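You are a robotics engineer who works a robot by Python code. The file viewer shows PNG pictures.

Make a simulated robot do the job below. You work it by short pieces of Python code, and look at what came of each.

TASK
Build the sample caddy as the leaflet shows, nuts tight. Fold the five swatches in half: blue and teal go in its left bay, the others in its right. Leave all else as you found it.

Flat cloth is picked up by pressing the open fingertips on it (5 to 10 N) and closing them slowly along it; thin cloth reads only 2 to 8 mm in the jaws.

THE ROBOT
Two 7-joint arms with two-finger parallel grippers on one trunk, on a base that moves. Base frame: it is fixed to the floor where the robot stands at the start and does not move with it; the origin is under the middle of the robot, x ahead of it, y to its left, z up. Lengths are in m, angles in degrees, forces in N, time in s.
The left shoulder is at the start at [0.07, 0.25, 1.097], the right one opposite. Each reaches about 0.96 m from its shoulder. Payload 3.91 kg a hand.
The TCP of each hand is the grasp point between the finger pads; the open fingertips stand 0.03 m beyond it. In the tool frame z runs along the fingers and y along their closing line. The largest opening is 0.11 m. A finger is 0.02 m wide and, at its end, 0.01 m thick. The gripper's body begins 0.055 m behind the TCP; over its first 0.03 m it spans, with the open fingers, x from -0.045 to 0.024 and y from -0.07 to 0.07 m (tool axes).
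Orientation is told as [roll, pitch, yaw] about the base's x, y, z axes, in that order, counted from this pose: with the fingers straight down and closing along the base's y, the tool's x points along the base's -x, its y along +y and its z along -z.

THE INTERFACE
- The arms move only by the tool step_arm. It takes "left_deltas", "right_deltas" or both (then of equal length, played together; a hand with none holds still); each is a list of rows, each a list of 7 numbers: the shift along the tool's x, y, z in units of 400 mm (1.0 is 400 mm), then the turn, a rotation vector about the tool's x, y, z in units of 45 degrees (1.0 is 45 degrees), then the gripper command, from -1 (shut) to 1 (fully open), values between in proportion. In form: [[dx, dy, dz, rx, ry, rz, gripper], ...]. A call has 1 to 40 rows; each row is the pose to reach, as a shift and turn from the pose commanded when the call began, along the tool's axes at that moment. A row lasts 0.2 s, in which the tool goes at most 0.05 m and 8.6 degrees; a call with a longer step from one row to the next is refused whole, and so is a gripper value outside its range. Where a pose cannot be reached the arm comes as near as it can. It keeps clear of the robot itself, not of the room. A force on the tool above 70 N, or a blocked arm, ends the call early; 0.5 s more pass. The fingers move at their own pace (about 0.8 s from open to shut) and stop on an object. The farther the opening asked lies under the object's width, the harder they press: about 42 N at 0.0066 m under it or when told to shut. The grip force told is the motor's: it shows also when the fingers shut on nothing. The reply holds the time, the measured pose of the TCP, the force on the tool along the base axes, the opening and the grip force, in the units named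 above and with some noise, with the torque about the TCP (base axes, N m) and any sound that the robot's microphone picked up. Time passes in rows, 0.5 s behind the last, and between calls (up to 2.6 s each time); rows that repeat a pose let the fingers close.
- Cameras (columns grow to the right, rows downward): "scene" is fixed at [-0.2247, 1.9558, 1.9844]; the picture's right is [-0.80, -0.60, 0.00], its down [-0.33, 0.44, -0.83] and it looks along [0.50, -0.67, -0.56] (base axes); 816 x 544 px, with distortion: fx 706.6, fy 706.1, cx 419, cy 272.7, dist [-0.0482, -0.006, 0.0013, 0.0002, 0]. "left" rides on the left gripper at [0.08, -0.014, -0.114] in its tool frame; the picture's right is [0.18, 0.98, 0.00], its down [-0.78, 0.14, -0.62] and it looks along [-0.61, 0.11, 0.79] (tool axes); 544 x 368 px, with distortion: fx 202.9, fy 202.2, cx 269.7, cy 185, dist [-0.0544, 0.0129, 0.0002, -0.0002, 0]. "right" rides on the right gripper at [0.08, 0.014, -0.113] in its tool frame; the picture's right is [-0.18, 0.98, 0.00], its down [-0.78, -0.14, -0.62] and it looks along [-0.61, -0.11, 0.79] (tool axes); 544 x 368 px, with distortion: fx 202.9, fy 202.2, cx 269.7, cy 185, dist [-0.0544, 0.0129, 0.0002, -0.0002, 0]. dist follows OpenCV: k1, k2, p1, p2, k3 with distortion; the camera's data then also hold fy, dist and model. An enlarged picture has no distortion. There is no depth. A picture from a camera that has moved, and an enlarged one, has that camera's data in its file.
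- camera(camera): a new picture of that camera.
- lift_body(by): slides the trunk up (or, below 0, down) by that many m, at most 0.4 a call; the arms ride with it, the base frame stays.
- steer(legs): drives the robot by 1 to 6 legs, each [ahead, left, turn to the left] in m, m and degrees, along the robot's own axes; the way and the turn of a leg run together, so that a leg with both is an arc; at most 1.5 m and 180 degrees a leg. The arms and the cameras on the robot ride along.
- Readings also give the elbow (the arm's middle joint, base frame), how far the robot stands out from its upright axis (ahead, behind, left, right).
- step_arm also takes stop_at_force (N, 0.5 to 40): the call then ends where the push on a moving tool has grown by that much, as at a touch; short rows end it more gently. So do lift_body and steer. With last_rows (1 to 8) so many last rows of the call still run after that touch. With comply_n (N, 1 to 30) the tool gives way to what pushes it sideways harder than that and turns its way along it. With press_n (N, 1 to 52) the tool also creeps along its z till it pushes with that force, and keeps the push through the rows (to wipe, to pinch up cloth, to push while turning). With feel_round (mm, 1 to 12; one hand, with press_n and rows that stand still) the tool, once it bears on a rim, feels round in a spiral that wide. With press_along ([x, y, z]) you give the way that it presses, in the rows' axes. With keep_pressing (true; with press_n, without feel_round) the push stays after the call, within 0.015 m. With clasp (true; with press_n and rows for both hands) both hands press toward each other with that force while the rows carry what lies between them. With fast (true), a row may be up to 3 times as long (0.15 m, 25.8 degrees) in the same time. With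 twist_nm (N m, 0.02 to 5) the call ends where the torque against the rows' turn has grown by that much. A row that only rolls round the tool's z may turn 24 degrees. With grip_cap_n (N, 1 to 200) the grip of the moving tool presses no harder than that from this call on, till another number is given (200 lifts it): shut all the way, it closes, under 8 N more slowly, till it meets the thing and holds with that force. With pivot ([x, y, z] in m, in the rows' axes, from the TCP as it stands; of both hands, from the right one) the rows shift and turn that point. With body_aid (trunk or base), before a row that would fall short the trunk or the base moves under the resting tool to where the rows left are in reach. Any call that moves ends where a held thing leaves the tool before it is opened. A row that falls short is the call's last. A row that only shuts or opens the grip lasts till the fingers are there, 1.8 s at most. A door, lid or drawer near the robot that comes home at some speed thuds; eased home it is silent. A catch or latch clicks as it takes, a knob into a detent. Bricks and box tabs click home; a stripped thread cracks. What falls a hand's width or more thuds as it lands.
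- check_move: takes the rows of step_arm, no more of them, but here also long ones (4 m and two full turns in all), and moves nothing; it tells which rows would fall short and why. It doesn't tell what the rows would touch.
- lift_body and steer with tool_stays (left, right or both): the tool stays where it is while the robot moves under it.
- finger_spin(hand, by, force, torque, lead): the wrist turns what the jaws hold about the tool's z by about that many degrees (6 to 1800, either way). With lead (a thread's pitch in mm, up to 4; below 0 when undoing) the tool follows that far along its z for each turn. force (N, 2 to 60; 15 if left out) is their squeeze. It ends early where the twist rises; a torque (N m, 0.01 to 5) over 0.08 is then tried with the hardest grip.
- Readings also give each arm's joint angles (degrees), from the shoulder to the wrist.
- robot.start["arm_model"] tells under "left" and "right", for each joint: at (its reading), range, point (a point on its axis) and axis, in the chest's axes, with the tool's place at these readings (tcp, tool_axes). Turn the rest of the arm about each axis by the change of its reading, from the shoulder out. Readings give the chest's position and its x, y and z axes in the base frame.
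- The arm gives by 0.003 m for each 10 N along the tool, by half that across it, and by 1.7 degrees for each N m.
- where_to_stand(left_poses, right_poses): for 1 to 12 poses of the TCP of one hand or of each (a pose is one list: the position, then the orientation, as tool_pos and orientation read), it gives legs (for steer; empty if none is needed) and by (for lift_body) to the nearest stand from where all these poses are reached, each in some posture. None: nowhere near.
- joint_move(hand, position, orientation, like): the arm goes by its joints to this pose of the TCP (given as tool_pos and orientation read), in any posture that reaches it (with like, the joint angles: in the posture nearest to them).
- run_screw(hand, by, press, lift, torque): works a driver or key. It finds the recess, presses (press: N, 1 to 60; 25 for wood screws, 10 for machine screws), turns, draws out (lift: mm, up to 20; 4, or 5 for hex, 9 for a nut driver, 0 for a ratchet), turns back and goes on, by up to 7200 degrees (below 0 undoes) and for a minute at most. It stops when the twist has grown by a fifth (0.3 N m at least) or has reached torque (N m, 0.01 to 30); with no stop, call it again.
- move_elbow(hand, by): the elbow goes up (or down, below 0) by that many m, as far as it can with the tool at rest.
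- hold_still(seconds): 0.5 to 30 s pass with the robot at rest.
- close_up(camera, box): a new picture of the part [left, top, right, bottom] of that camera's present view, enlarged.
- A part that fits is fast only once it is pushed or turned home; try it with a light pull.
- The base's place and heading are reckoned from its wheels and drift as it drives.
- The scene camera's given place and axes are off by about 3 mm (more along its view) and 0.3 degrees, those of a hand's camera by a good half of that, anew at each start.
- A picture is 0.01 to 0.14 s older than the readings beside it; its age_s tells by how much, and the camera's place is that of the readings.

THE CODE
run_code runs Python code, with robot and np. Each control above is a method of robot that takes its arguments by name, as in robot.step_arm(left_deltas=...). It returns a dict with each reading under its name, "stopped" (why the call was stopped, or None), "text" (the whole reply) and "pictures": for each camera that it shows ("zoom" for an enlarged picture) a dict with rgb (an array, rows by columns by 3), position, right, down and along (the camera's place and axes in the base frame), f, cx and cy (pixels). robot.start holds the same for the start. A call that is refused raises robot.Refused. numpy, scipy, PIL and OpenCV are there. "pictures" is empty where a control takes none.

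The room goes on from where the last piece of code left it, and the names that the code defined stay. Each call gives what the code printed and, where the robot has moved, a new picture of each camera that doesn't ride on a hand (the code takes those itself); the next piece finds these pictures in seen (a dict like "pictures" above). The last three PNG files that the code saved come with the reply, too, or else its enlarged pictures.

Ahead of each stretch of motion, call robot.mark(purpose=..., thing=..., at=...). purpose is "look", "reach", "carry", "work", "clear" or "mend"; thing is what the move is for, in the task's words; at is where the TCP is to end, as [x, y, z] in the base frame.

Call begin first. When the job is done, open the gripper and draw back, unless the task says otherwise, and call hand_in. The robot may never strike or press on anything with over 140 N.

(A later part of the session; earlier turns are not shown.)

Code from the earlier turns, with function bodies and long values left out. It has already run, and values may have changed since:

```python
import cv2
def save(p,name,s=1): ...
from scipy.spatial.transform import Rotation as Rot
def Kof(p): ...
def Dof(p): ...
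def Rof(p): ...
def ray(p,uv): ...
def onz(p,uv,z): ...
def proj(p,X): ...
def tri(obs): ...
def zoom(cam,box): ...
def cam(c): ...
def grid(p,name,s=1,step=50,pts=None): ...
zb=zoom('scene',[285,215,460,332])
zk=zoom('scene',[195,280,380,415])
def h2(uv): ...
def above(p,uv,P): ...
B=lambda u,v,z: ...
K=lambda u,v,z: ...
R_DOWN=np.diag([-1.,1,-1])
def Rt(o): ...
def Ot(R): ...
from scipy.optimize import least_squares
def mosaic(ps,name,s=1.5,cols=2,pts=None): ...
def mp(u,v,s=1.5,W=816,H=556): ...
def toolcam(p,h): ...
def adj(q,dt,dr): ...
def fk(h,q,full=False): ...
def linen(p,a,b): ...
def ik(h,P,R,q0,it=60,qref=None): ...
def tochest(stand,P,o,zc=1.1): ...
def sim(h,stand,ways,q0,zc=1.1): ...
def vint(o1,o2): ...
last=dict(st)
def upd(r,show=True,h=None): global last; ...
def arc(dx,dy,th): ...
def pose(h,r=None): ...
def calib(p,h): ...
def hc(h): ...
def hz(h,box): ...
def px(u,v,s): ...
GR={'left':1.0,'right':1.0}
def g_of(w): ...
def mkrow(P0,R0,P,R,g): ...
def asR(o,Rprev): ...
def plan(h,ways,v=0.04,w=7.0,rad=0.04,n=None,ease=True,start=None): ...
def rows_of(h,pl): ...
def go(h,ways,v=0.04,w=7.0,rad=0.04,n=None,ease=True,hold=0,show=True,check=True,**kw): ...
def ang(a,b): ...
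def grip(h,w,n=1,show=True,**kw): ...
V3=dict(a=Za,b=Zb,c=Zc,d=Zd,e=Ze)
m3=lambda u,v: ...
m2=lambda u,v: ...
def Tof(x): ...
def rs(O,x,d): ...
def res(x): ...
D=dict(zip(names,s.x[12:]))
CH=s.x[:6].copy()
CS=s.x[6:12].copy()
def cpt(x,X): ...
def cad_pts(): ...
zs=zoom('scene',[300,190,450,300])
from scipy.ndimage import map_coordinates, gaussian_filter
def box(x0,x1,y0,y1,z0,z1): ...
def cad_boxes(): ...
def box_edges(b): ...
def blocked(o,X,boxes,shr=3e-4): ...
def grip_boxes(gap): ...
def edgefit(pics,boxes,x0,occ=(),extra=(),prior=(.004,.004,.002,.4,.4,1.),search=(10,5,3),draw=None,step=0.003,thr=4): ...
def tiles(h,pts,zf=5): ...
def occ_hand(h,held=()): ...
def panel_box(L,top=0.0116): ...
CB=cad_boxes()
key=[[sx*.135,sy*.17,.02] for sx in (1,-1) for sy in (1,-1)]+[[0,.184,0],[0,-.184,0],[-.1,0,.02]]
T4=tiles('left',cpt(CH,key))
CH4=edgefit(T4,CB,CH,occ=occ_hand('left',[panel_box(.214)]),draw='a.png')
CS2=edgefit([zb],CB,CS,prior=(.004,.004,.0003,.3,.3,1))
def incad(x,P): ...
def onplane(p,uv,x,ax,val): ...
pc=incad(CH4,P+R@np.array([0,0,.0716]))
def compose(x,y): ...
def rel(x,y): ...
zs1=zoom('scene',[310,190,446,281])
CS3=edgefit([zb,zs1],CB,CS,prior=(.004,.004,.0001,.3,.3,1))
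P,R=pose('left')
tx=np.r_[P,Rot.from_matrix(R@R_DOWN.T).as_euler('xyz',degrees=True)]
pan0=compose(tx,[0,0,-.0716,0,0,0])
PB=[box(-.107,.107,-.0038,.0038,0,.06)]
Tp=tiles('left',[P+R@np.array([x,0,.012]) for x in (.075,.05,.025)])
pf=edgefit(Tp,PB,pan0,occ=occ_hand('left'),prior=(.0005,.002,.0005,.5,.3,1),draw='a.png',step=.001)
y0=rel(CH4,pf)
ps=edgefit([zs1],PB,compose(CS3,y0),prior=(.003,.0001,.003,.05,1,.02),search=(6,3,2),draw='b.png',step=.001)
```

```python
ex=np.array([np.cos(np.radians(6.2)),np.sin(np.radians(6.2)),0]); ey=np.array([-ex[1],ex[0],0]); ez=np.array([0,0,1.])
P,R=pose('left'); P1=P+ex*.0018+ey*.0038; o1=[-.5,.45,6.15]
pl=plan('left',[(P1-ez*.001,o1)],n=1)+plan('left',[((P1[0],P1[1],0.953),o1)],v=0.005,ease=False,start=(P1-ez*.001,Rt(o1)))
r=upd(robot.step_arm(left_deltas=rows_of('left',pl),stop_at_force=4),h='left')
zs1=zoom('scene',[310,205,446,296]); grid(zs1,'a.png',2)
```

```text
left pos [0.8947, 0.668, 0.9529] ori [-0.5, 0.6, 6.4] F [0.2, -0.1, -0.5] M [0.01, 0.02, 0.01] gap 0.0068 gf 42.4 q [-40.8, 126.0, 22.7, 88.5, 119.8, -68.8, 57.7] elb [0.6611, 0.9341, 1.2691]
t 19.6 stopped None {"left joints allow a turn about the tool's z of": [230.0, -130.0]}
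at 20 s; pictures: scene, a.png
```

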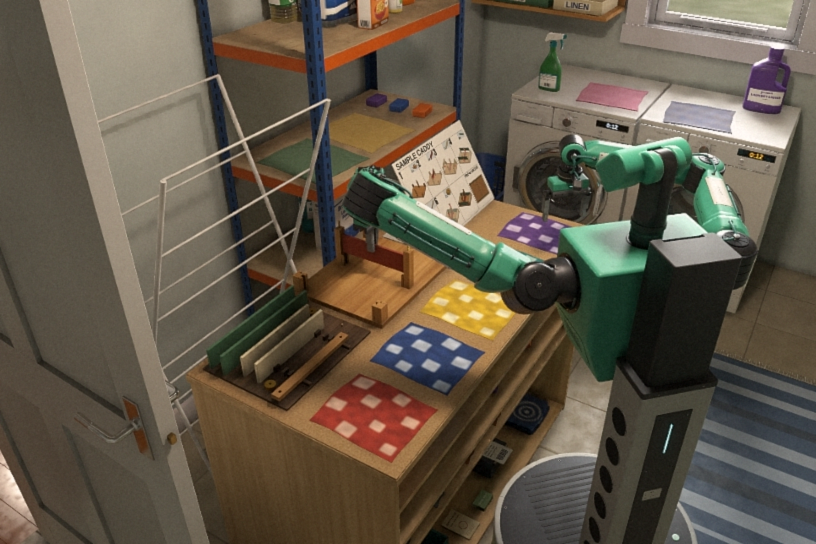

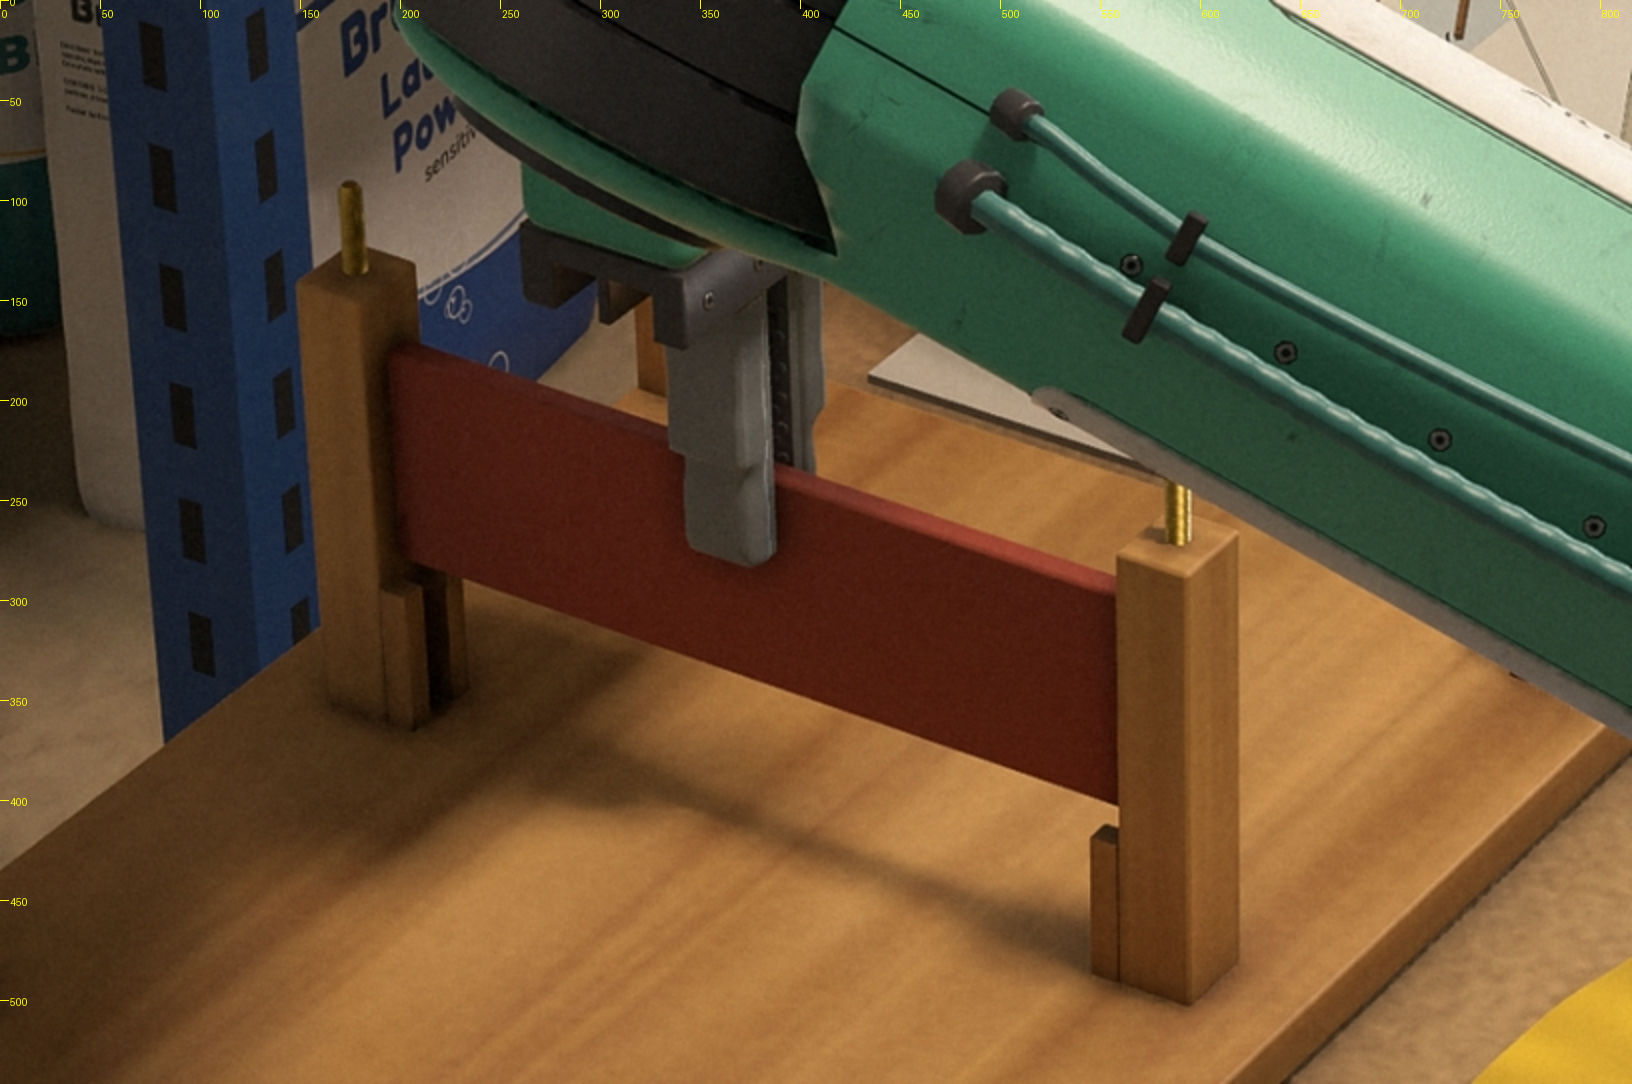

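```python
def lev(h):
    P,R=pose(h); return np.r_[P,Rot.from_matrix(R@R_DOWN.T).as_euler('xyz',degrees=True)]
T5=tiles('left',cpt(CH4,[[x,y,0] for x in (-.06,.02,.09) for y in (.184,-.184)]+[[-.13,.17,.02]]),zf=4); print(len(T5))
CH5=edgefit(T5,CB,CH4,occ=occ_hand('left',[panel_box(.214)]),prior=(.001,.004,.001,.2,.2,1),draw='a.png')
pin=[0,0.0001,-.071,0,0.06,0.17]
y0=rel(CH5,compose(lev('left'),pin)); print('hand:',y0)
CBt=[b for b in CB]
ps=edgefit([zs1],PB,compose(CS3,y0),prior=(.003,.0001,.003,.02,1,.005),search=(6,3,2),step=.001,occ=[(*Tof(CS3),CB)]); print('scene:',rel(CS3,ps))
```

```text
7
fit [ 0.8922  0.6665  0.8392 -0.6262  0.228   6.4236] n 199 med 0.28
hand: [0.0017 0.0003 0.0427 0.1274 0.4319 0.1506]
fit [ 0.9081  0.6666  0.8809  0.1444 -0.6824  5.6656] n 70 med 0.63
scene: [ 0.0028  0.0002  0.0441  0.1208 -0.4719  0.1509]
at 20 s; pictures: a.png
```

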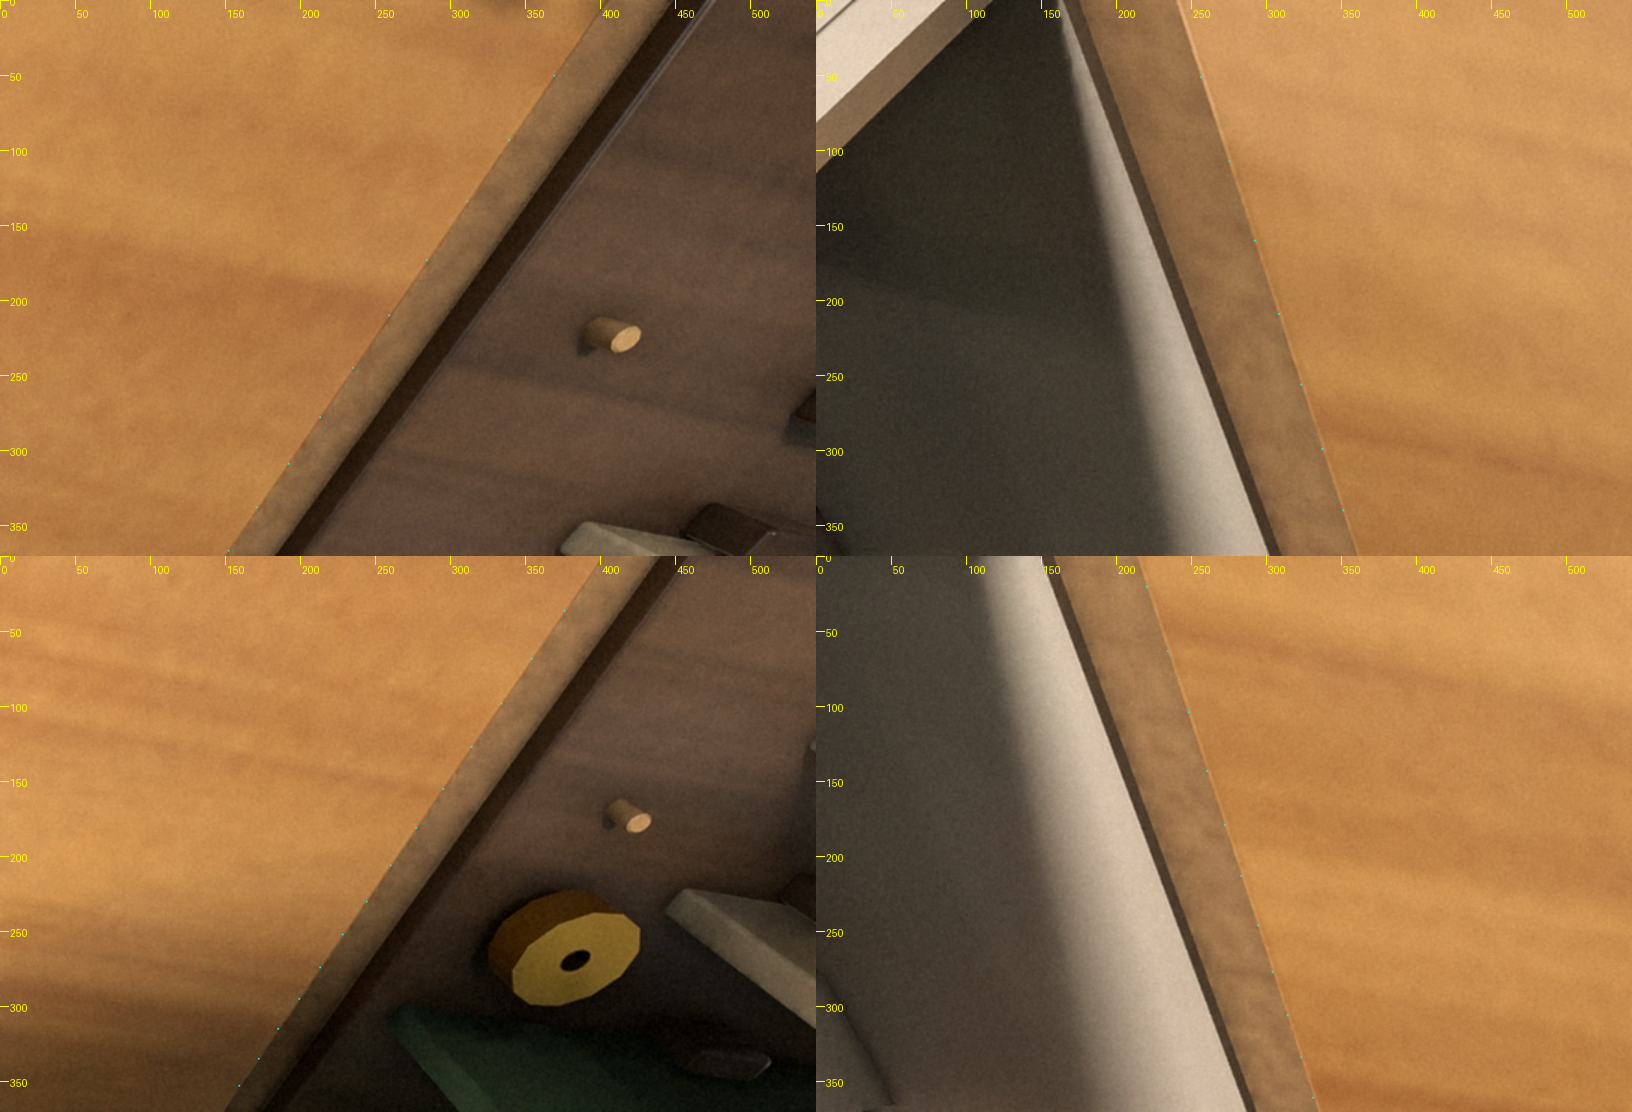

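```python
robot.mark(purpose='work',thing='red divider panel (push into its slots)',at=[0.8945,0.6678,0.91])
P,R=pose('left')
r=go('left',[(P-ez*.048-ey*.0002-ex*.0003,R)],v=0.004,ease=False,stop_at_force=8)
zs1=zoom('scene',[310,205,446,296]); grid(zs1,'a.png',1.5)
```

```text
left pos [0.8937, 0.6673, 0.9089] ori [-0.4, 0.7, 6.1] F [0.5, -0.2, 1.5] M [0.02, -0.02, 0.05] gap 0.0068 gf 41.6 q [-45.5, 125.9, 22.6, 88.9, 118.4, -64.2, 58.0] elb [0.6711, 0.9271, 1.2539]
t 23.0 stopped stopped in row 13 (left hand): the force on the tool changed by as much as was asked; the commanded pose now lies on the row's line, as far along as the tool got {"left joints allow a turn about the tool's z of": [230.0, -130.0], 'stopped in row 13 (left hand)': "the force on the tool changed by as much as was asked; the commanded pose now lies on the row's line, as far along as the tool got"}
at 23 s; pictures: scene, a.png
```

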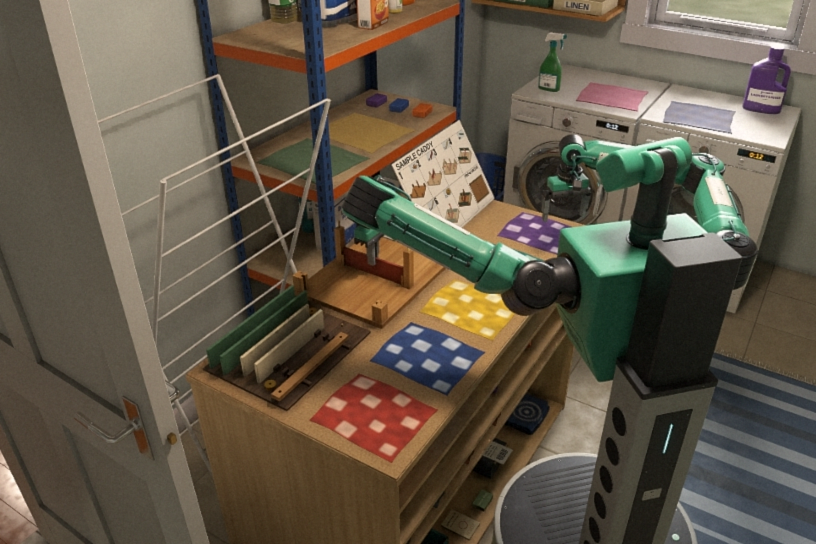

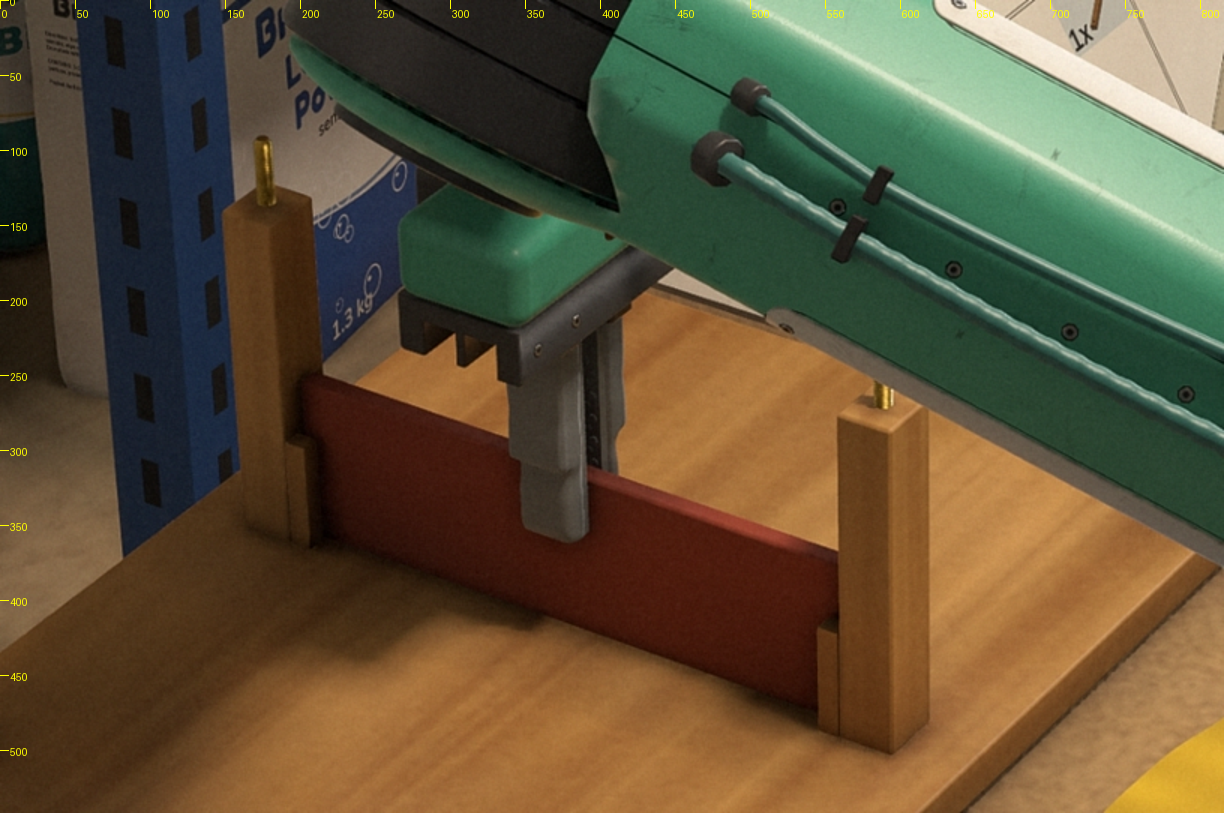

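```python
r=upd(robot.step_arm(left_deltas=[[0,0,0,0,0,0,-1]]*5,press_n=25),h='left'); print(r['text'])
```

```text
left pos [0.8937, 0.667, 0.9087] ori [-0.3, 0.6, 6.2] F [0.2, 5.0, 24.4] M [0.19, 0.19, 0.07] gap 0.0068 gf 42.1 q [-46.2, 126.1, 22.9, 88.3, 118.7, -64.1, 57.8] elb [0.6731, 0.9242, 1.2529]
t 24.2 stopped None {'left_mean force': [0.74, 3.27, 18.3], 'right_mean force': [-0.04, 0.14, -0.12], "left joints allow a turn about the tool's z of": [230.0, -130.0]}
time_s: 24.2
left_tool_pos: [0.8937, 0.667, 0.9087]
left_orientation: [-0.3, 0.6, 6.2]
left_contact_force: [0.2, 5.0, 24.4]
left_mean force: [0.74, 3.27, 18.3]
left_moment: [0.19, 0.19, 0.07]
left_finger_gap: 0.0068
left_grip_force: 42.1
left_joint angles: [-46.2, 126.1, 22.9, 88.3, 118.7, -64.1, 57.8]
left_elbow: [0.6731, 0.9242, 1.2529]
right_tool_pos: [0.5259, 0.2348, 0.9863]
right_orientation: [0.0, -0.2, -38.3]
right_contact_force: [-0.2, 0.2, -0.3]
right_mean force: [-0.04, 0.14, -0.12]
right_moment: [-0.02, -0.03, -0.01]
right_finger_gap: 0.11
right_grip_force: 0.1
right_joint angles: [94.8, 25.4, -84.6, 96.6, -85.2, 96.8, -108.7]
right_elbow: [0.205, 0.053, 1.131]
left joints allow a turn about the tool's z of: [230.0, -130.0]
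trunk travel left (down, up): [-0.533, 0.407]
robot x, y, heading: [0.1156, 0.6426, -38.9]
stands out: [0.65, 0.29, 0.65, 0.48]
chest position: [0.1171, 0.6415, 1.0981]
chest axes: [[0.7795, -0.6265, -0.0015], [0.6265, 0.7795, 0.0001], [0.0011, -0.001, 1.0]]
at 24 s; pictures: scene
```

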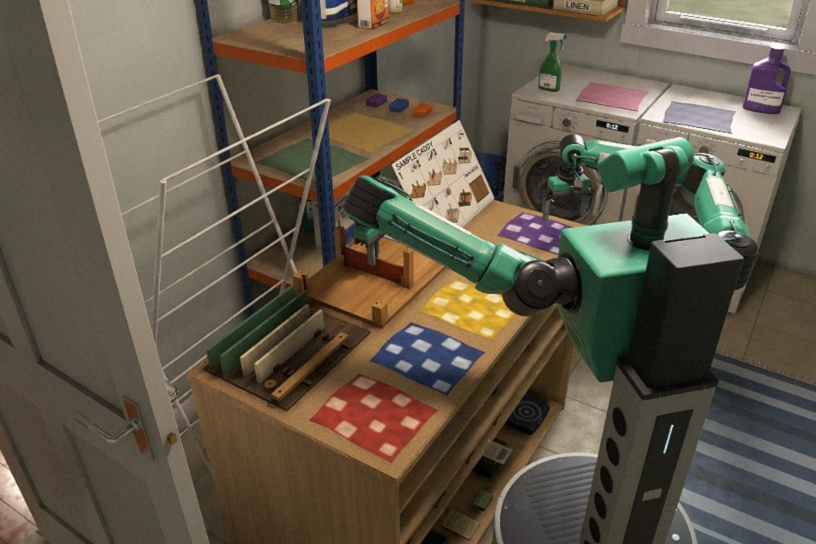

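```python
r=upd(robot.step_arm(left_deltas=[[0,0,-d/0.4,0,0,0,-1] for d in (.001,.002,.003,.003,.003)],stop_at_force=5),h='left')
```

```text
left pos [0.8936, 0.667, 0.9087] ori [-0.5, 0.4, 6.3] F [-0.1, 4.2, 20.0] M [0.21, 0.17, 0.07] gap 0.0068 gf 41.8 q [-45.9, 126.0, 22.7, 88.7, 118.4, -63.9, 58.1] elb [0.6722, 0.9257, 1.2531]
t 25.4 stopped None {'left_mean force': [-0.11, 4.34, 19.98], 'right_mean force': [-0.08, 0.15, -0.2], "left joints allow a turn about the tool's z of": [230.0, -130.0]}
at 25 s; pictures: scene
```

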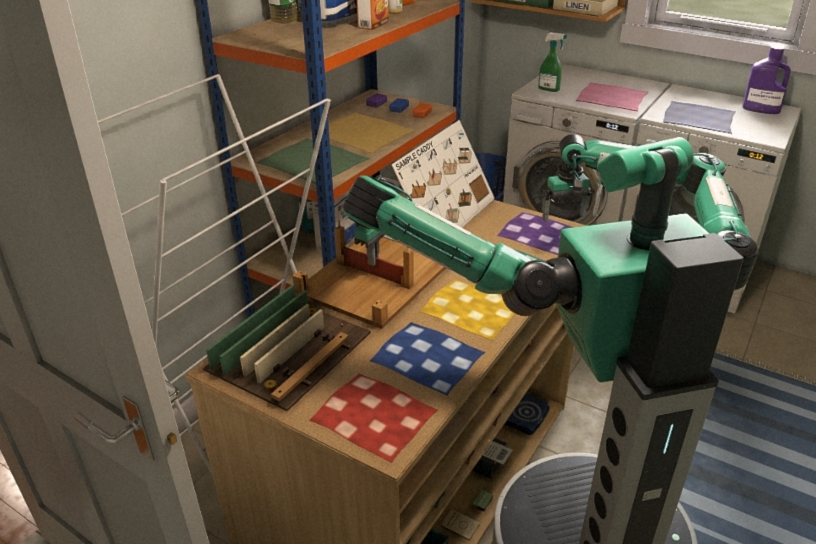

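```python
r=upd(robot.step_arm(left_deltas=[[0,0,-d/0.4,0,0,0,-1] for d in (.004,.007,.008,.008,.008)]),h='left')
```

```text
left pos [0.8936, 0.6672, 0.9088] ori [-0.7, 0.4, 6.3] F [0.0, 0.2, 3.3] M [0.0, 0.03, 0.05] gap 0.0068 gf 41.9 q [-45.3, 125.7, 22.5, 89.2, 118.1, -63.8, 58.4] elb [0.671, 0.9281, 1.2529]
t 26.5 stopped None {'left_mean force': [-0.21, 0.23, 3.37], 'right_mean force': [0.0, 0.09, -0.16], "left joints allow a turn about the tool's z of": [230.0, -130.0]}
at 27 s; pictures: scene
```

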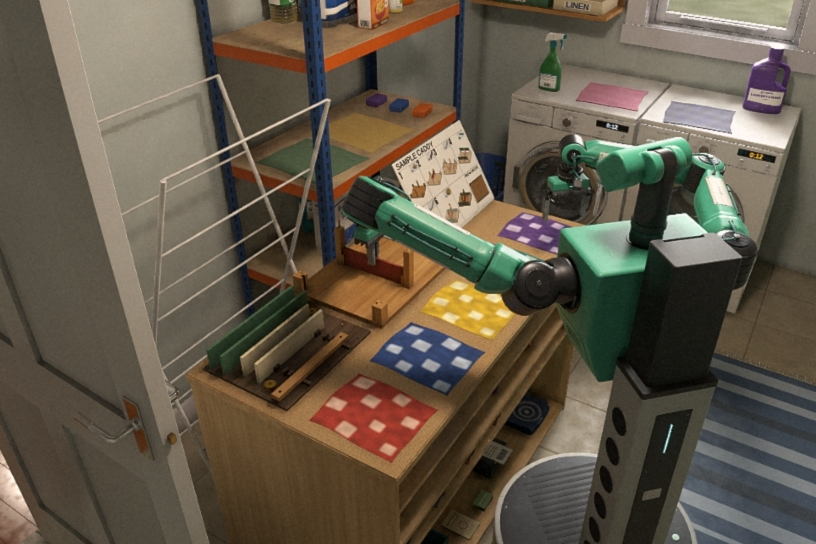

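```python
r=upd(robot.step_arm(left_deltas=[[0,0,-d/0.4,0,0,0,-1] for d in (.002,.004,.004,.004)]),h='left')
```

```text
left pos [0.8938, 0.6679, 0.9113] ori [-0.7, 0.4, 6.2] F [0.0, -0.4, -0.4] M [0.06, 0.01, 0.0] gap 0.0068 gf 42.0 q [-45.0, 125.6, 22.5, 89.2, 118.2, -64.1, 58.2] elb [0.67, 0.9299, 1.2541]
t 27.4 stopped None {'left_mean force': [0.15, -0.19, -0.37], 'right_mean force': [-0.02, 0.09, -0.15], "left joints allow a turn about the tool's z of": [230.0, -130.0]}
at 27 s; pictures: scene
```

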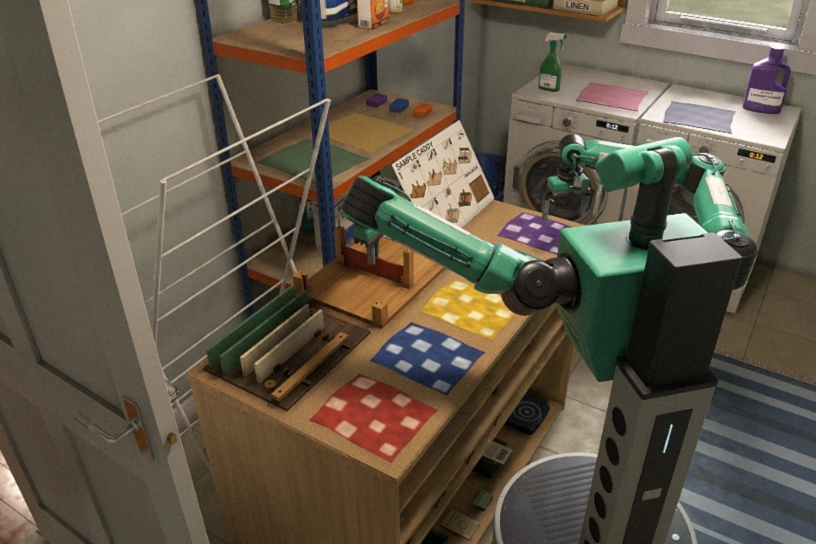

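```python
r=upd(robot.step_arm(left_deltas=[[0,0,0.003/0.4,0,0,0,-1]]*7,press_n=45),h='left')
Fz=last['left_contact_force'][2]
zs1=zoom('scene',[310,205,446,296]); grid(zs1,'a.png',1.5)
```

```text
left pos [0.8934, 0.667, 0.9012] ori [-0.3, -0.1, 6.3] F [-0.7, 9.7, 42.5] M [0.46, 0.13, 0.05] gap 0.007 gf 42.0 q [-47.3, 126.3, 22.9, 88.3, 117.8, -62.8, 58.4] elb [0.6749, 0.9219, 1.25]
t 29.0 stopped None {'left_mean force': [-0.03, 6.2, 30.64], 'right_mean force': [0.13, 0.1, -0.15], "left joints allow a turn about the tool's z of": [230.0, -130.0]}
at 29 s; pictures: scene, a.png
```

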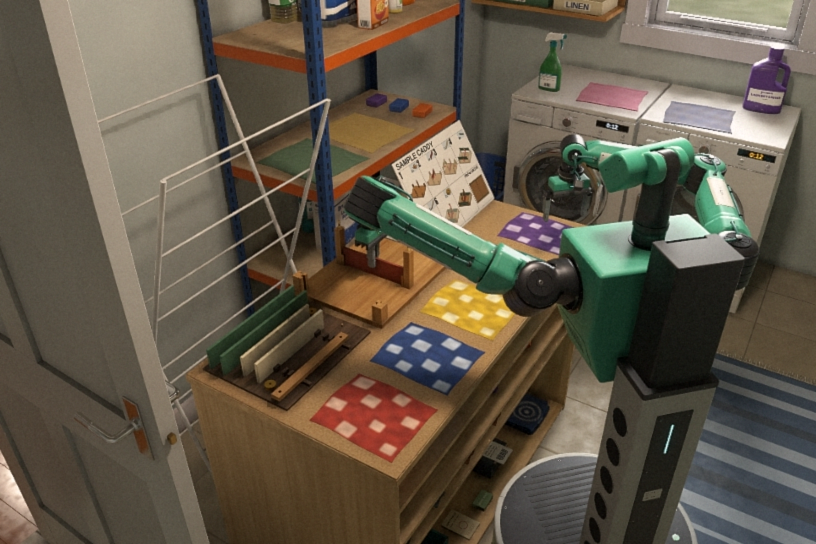

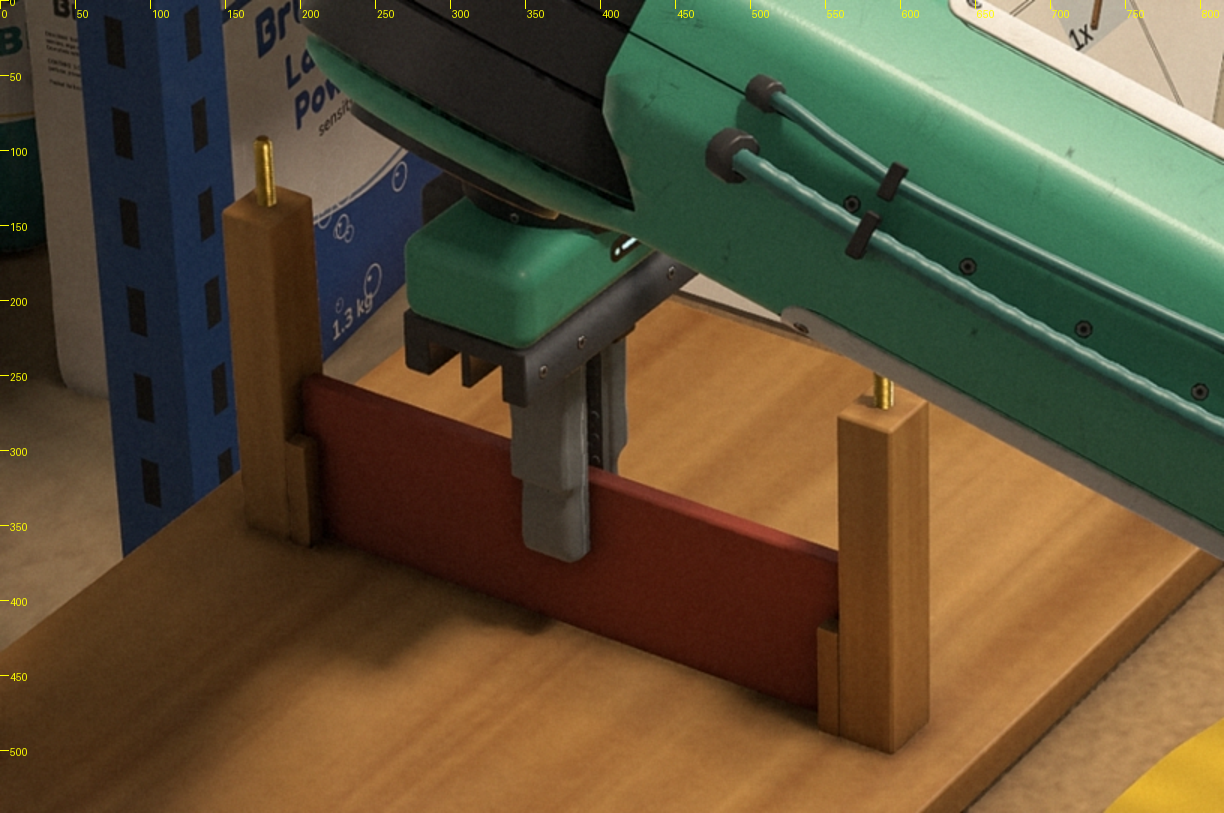

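```python
r=upd(robot.step_arm(left_deltas=[[0,0,-d/0.4,0,0,0,-1] for d in (.008,.016,.021,.023,.023,.023)]),h='left')
```

```text
left pos [0.8941, 0.6675, 0.9039] ori [-0.7, 0.4, 6.2] F [0.3, -0.2, -0.4] M [0.02, 0.0, 0.02] gap 0.0068 gf 42.3 q [-45.9, 125.5, 22.7, 89.2, 117.9, -63.4, 58.4] elb [0.672, 0.9279, 1.2511]
t 30.3 stopped None {'left_mean force': [0.27, -0.03, -0.51], 'right_mean force': [0.03, 0.16, -0.07], "left joints allow a turn about the tool's z of": [230.0, -130.0]}
at 30 s; pictures: scene
```

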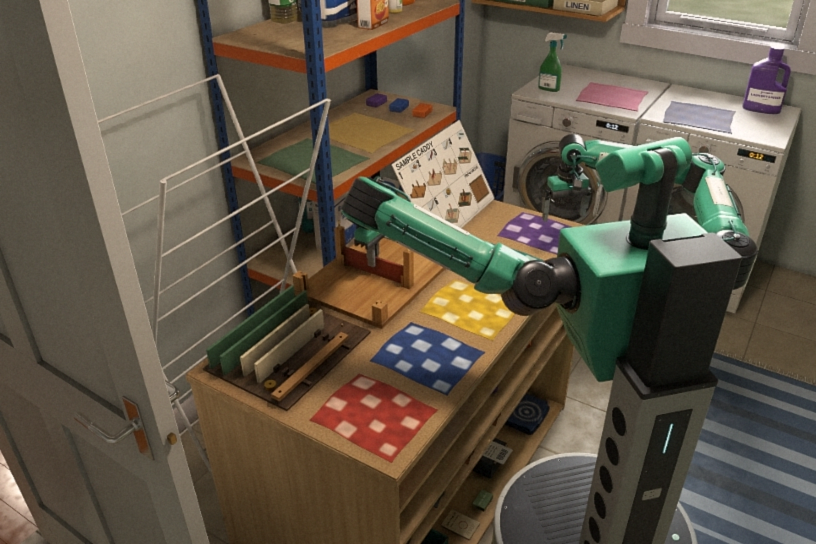

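```python
robot.mark(purpose='clear',thing='red divider panel',at=[0.894,0.6675,0.96])
P,R=pose('left')
pl=[(P-ez*.002,R,-1),(P-ez*.0035,R,-1),(P-ez*.0035,R,g_of(.024))]
r=upd(robot.step_arm(left_deltas=rows_of('left',pl)),h='left'); GR['left']=g_of(.024)
robot.mark(purpose='reach',thing='first cream side panel',at=[0.837,1.04,1.01])
P,R=pose('left')
r=go('left',[((P[0],P[1],0.985),6,.03),((0.87,0.80,1.01),-25,.06),((0.837,1.04,1.01),-84,.06)],v=0.045,w=8)
L=hc('left'); grid(L,'a.png',2.5)
```

```text
left pos [0.8941, 0.6681, 0.9004] ori [-0.7, 0.5, 6.2] F [0.1, -0.1, -0.2] M [0.02, 0.01, 0.0] gap 0.0239 gf 0.1 q [-46.3, 125.5, 22.7, 89.2, 117.8, -63.1, 58.3] elb [0.6717, 0.9279, 1.2499]
t 31.2 stopped None {"left joints allow a turn about the tool's z of": [230.0, -130.0]}
left pos [0.8369, 1.0398, 1.0111] ori [0.2, 0.0, -84.0] F [-0.1, 0.2, 0.1] M [-0.02, -0.02, 0.0] gap 0.0599 gf 0.0 q [-56.2, 74.0, 83.2, 90.2, 80.2, -115.4, -62.6] elb [0.5132, 1.1439, 1.0461]
t 34.7 stopped None {"left joints allow a turn about the tool's z of": [110.0, -230.0]}
at 35 s; pictures: scene, a.png
```

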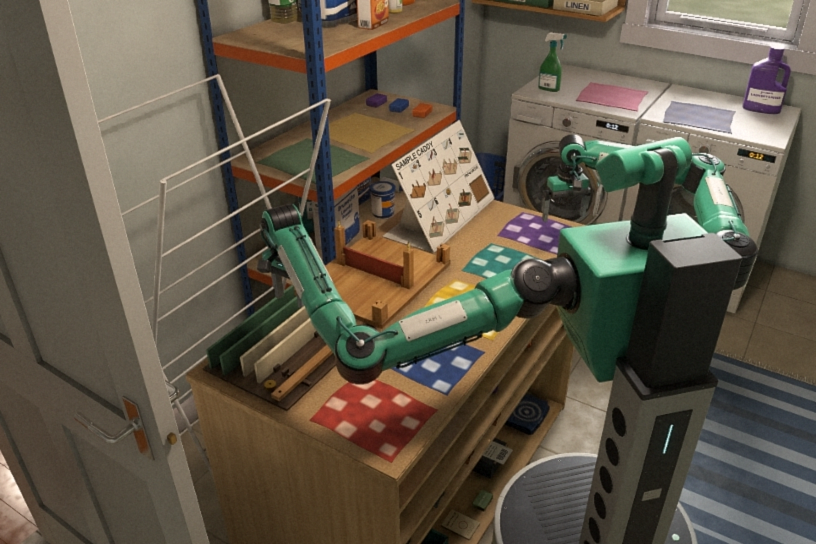

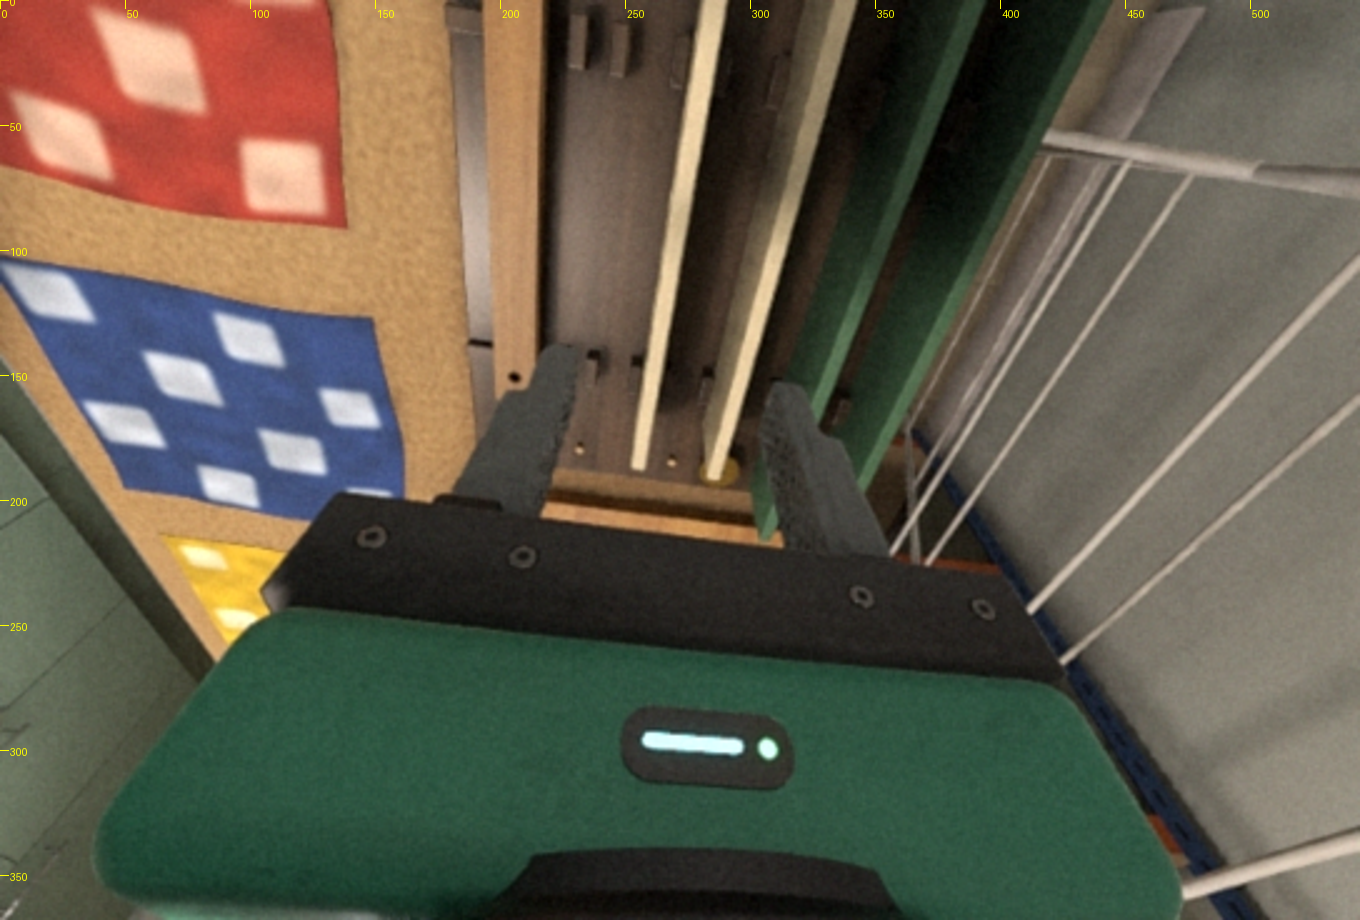

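```python
def pbox(L): return [box(-L/2,L/2,-.0038,.0038,0,.06)]
PAN={}
init={'g1':((0.9712,1.2155),(1.0023,0.8961),.322),'g2':((0.9253,1.2115),(0.9553,0.893),.322),'c1':((0.8837,1.184),(0.9083,0.9332),.252),'c2':((0.8386,1.1796),(0.8625,0.9298),.252)}
p0={}
for k,(a,b,L_) in init.items():
    c_=incad(CS3,[(a[0]+b[0])/2,(a[1]+b[1])/2,0.8266]); c_[2]=-.010; p0[k]=np.r_[c_,0,0,-90]
redocc=(*Tof(compose(CS3,np.r_[incad(CS3,[0.8296,0.9808,0.8266]),0,0,-90])),[box(-.109,.109,-.006,.006,0,.062)])
for k,(a,b,L_) in init.items():
    occ=[(*Tof(compose(CS3,p0[j])),[box(-init[j][2]/2-.001,init[j][2]/2+.001,-.0045,.0045,0,.061)]) for j in init if j!=k]+[redocc]
    f=edgefit([zk],pbox(L_),compose(CS3,p0[k]),occ=occ,prior=(.003,.003,.00001,.002,.002,.3),search=(5,3,2),step=.002)
    PAN[k]=rel(CS3,f); print(k,PAN[k])
pts=np.vstack([cpt(compose(CS3,PAN[k]),[[x*init[k][2]/2,y,z] for x in (-1,1) for y in (-.0038,.0038) for z in (0,.06)]) for k in PAN])
grid(zk,'a.png',2,pts=pts)
```

```text
fit [  0.9841   1.0577   0.8274   0.2104   0.0242 -84.3722] n 142 med 0.23
g1 [  0.1159   0.3821  -0.01    -0.       0.0005 -89.8872]
fit [  0.9395   1.0533   0.8272   0.2104   0.0242 -84.3446] n 149 med 0.24
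g2 [  0.0711   0.3821  -0.01    -0.0001   0.0006 -89.8596]
fit [  0.8937   1.0607   0.827    0.2104   0.0242 -84.3282] n 151 med 0.27
c1 [  0.0262   0.3938  -0.01    -0.0001   0.0007 -89.8431]
fit [  0.849    1.0562   0.8269   0.2104   0.0241 -84.403 ] n 146 med 0.25
c2 [ -0.0188   0.3936  -0.01    -0.       0.0004 -89.918 ]
at 35 s; pictures: a.png
```

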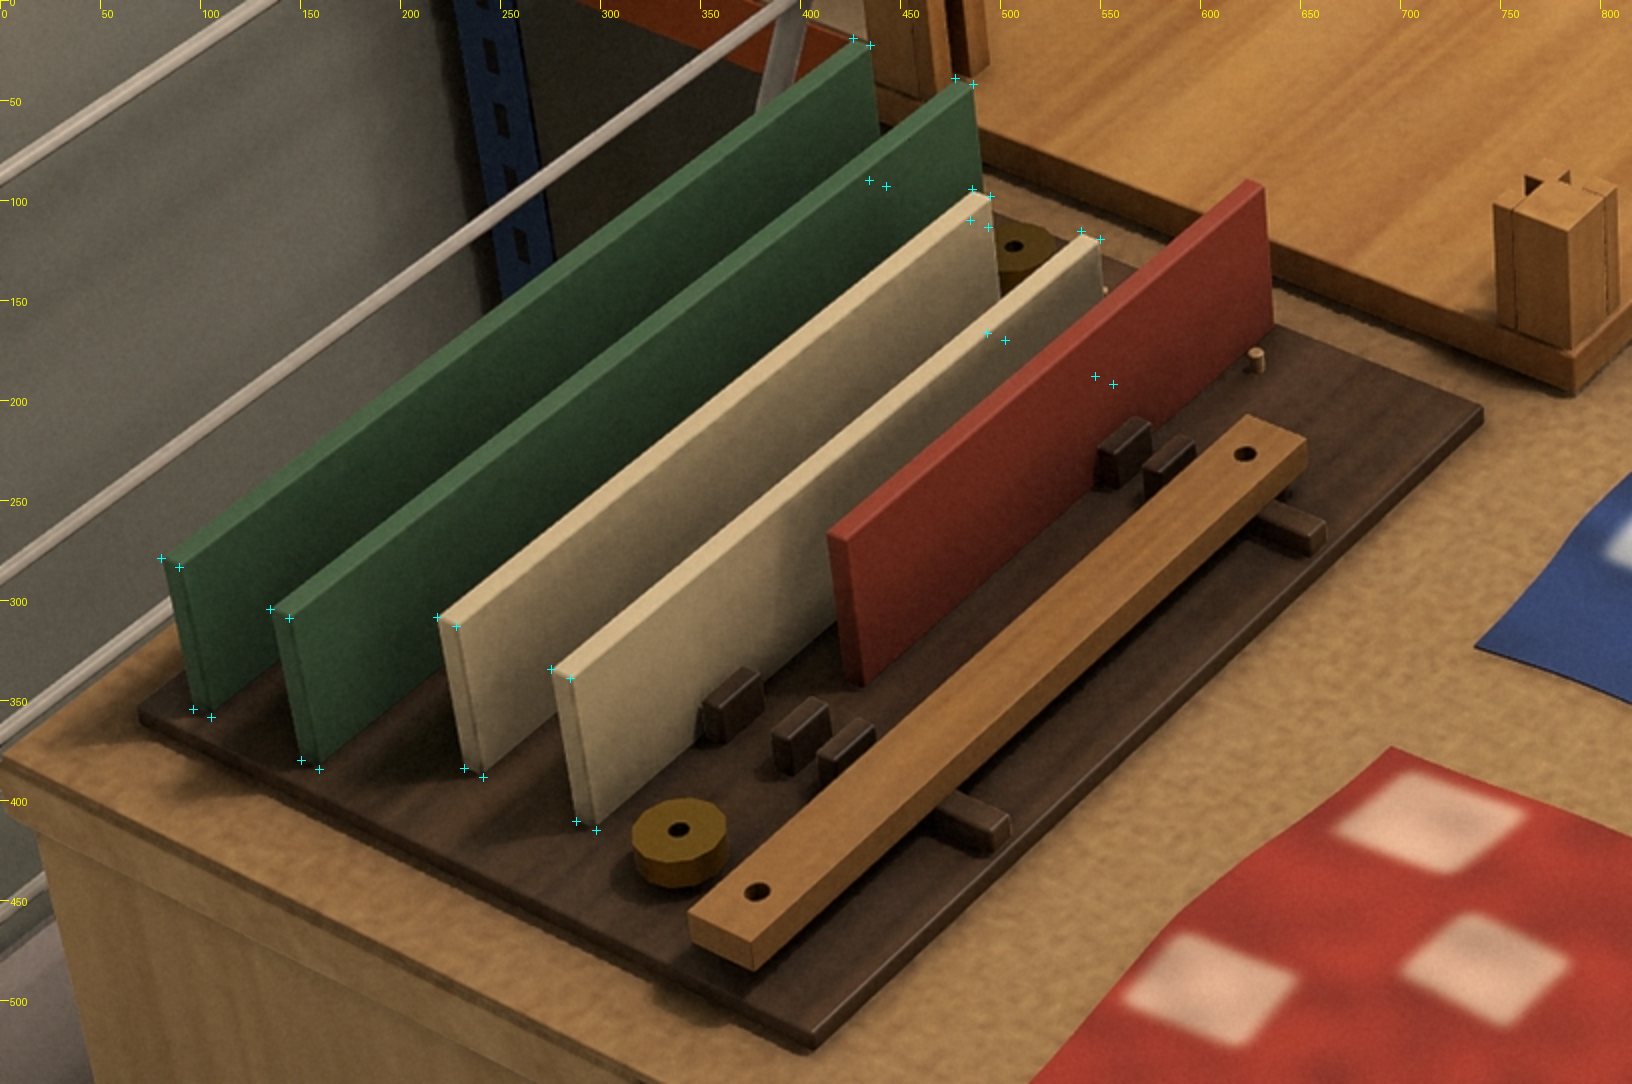

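```python
LEN={k:v[2] for k,v in init.items()}
RK0=PAN['c2'].copy(); RK0[5]=-89.88
RP={k:rel(RK0,PAN[k]) for k in PAN}
def rack_boxes(ks): return [box(RP[k][0]-LEN[k]/2,RP[k][0]+LEN[k]/2,RP[k][1]-.0038,RP[k][1]+.0038,0,.06) for k in ks]
def rackfit(ks,x0,draw='a.png'):
    k=ks[0]
    pts=[[RP[k][0]+LEN[k]/2,RP[k][1]+.02,.06],[0,RP[k][1]+.02,.06],[-.07,RP[k][1]+.02,.06]]+([[0.03,.11,.06],[-.06,.11,.06]] if k[0]=='c' else [])
    T=tiles('left',cpt(x0,pts),zf=5)
    return edgefit(T,rack_boxes(ks),x0,occ=occ_hand('left'),prior=(.004,.004,.003,.4,.4,1),search=(14,7,3,2),draw=draw,step=.001)
x0=compose([0.8915,0.6657,0.838,0,0,6.1],RK0); print(x0)
RH=rackfit(['c2','c1','g2','g1'],x0); print('c2 top centre',cpt(RH,[0,0,.06]))
```

```text
[  0.831    1.0551   0.828   -0.       0.0004 -83.78  ]
fit [  0.832    1.0586   0.8286   0.1785  -0.7304 -83.4172] n 350 med 0.26
c2 top centre [0.8317 1.0594 0.8885]
at 35 s; pictures: a.png
```

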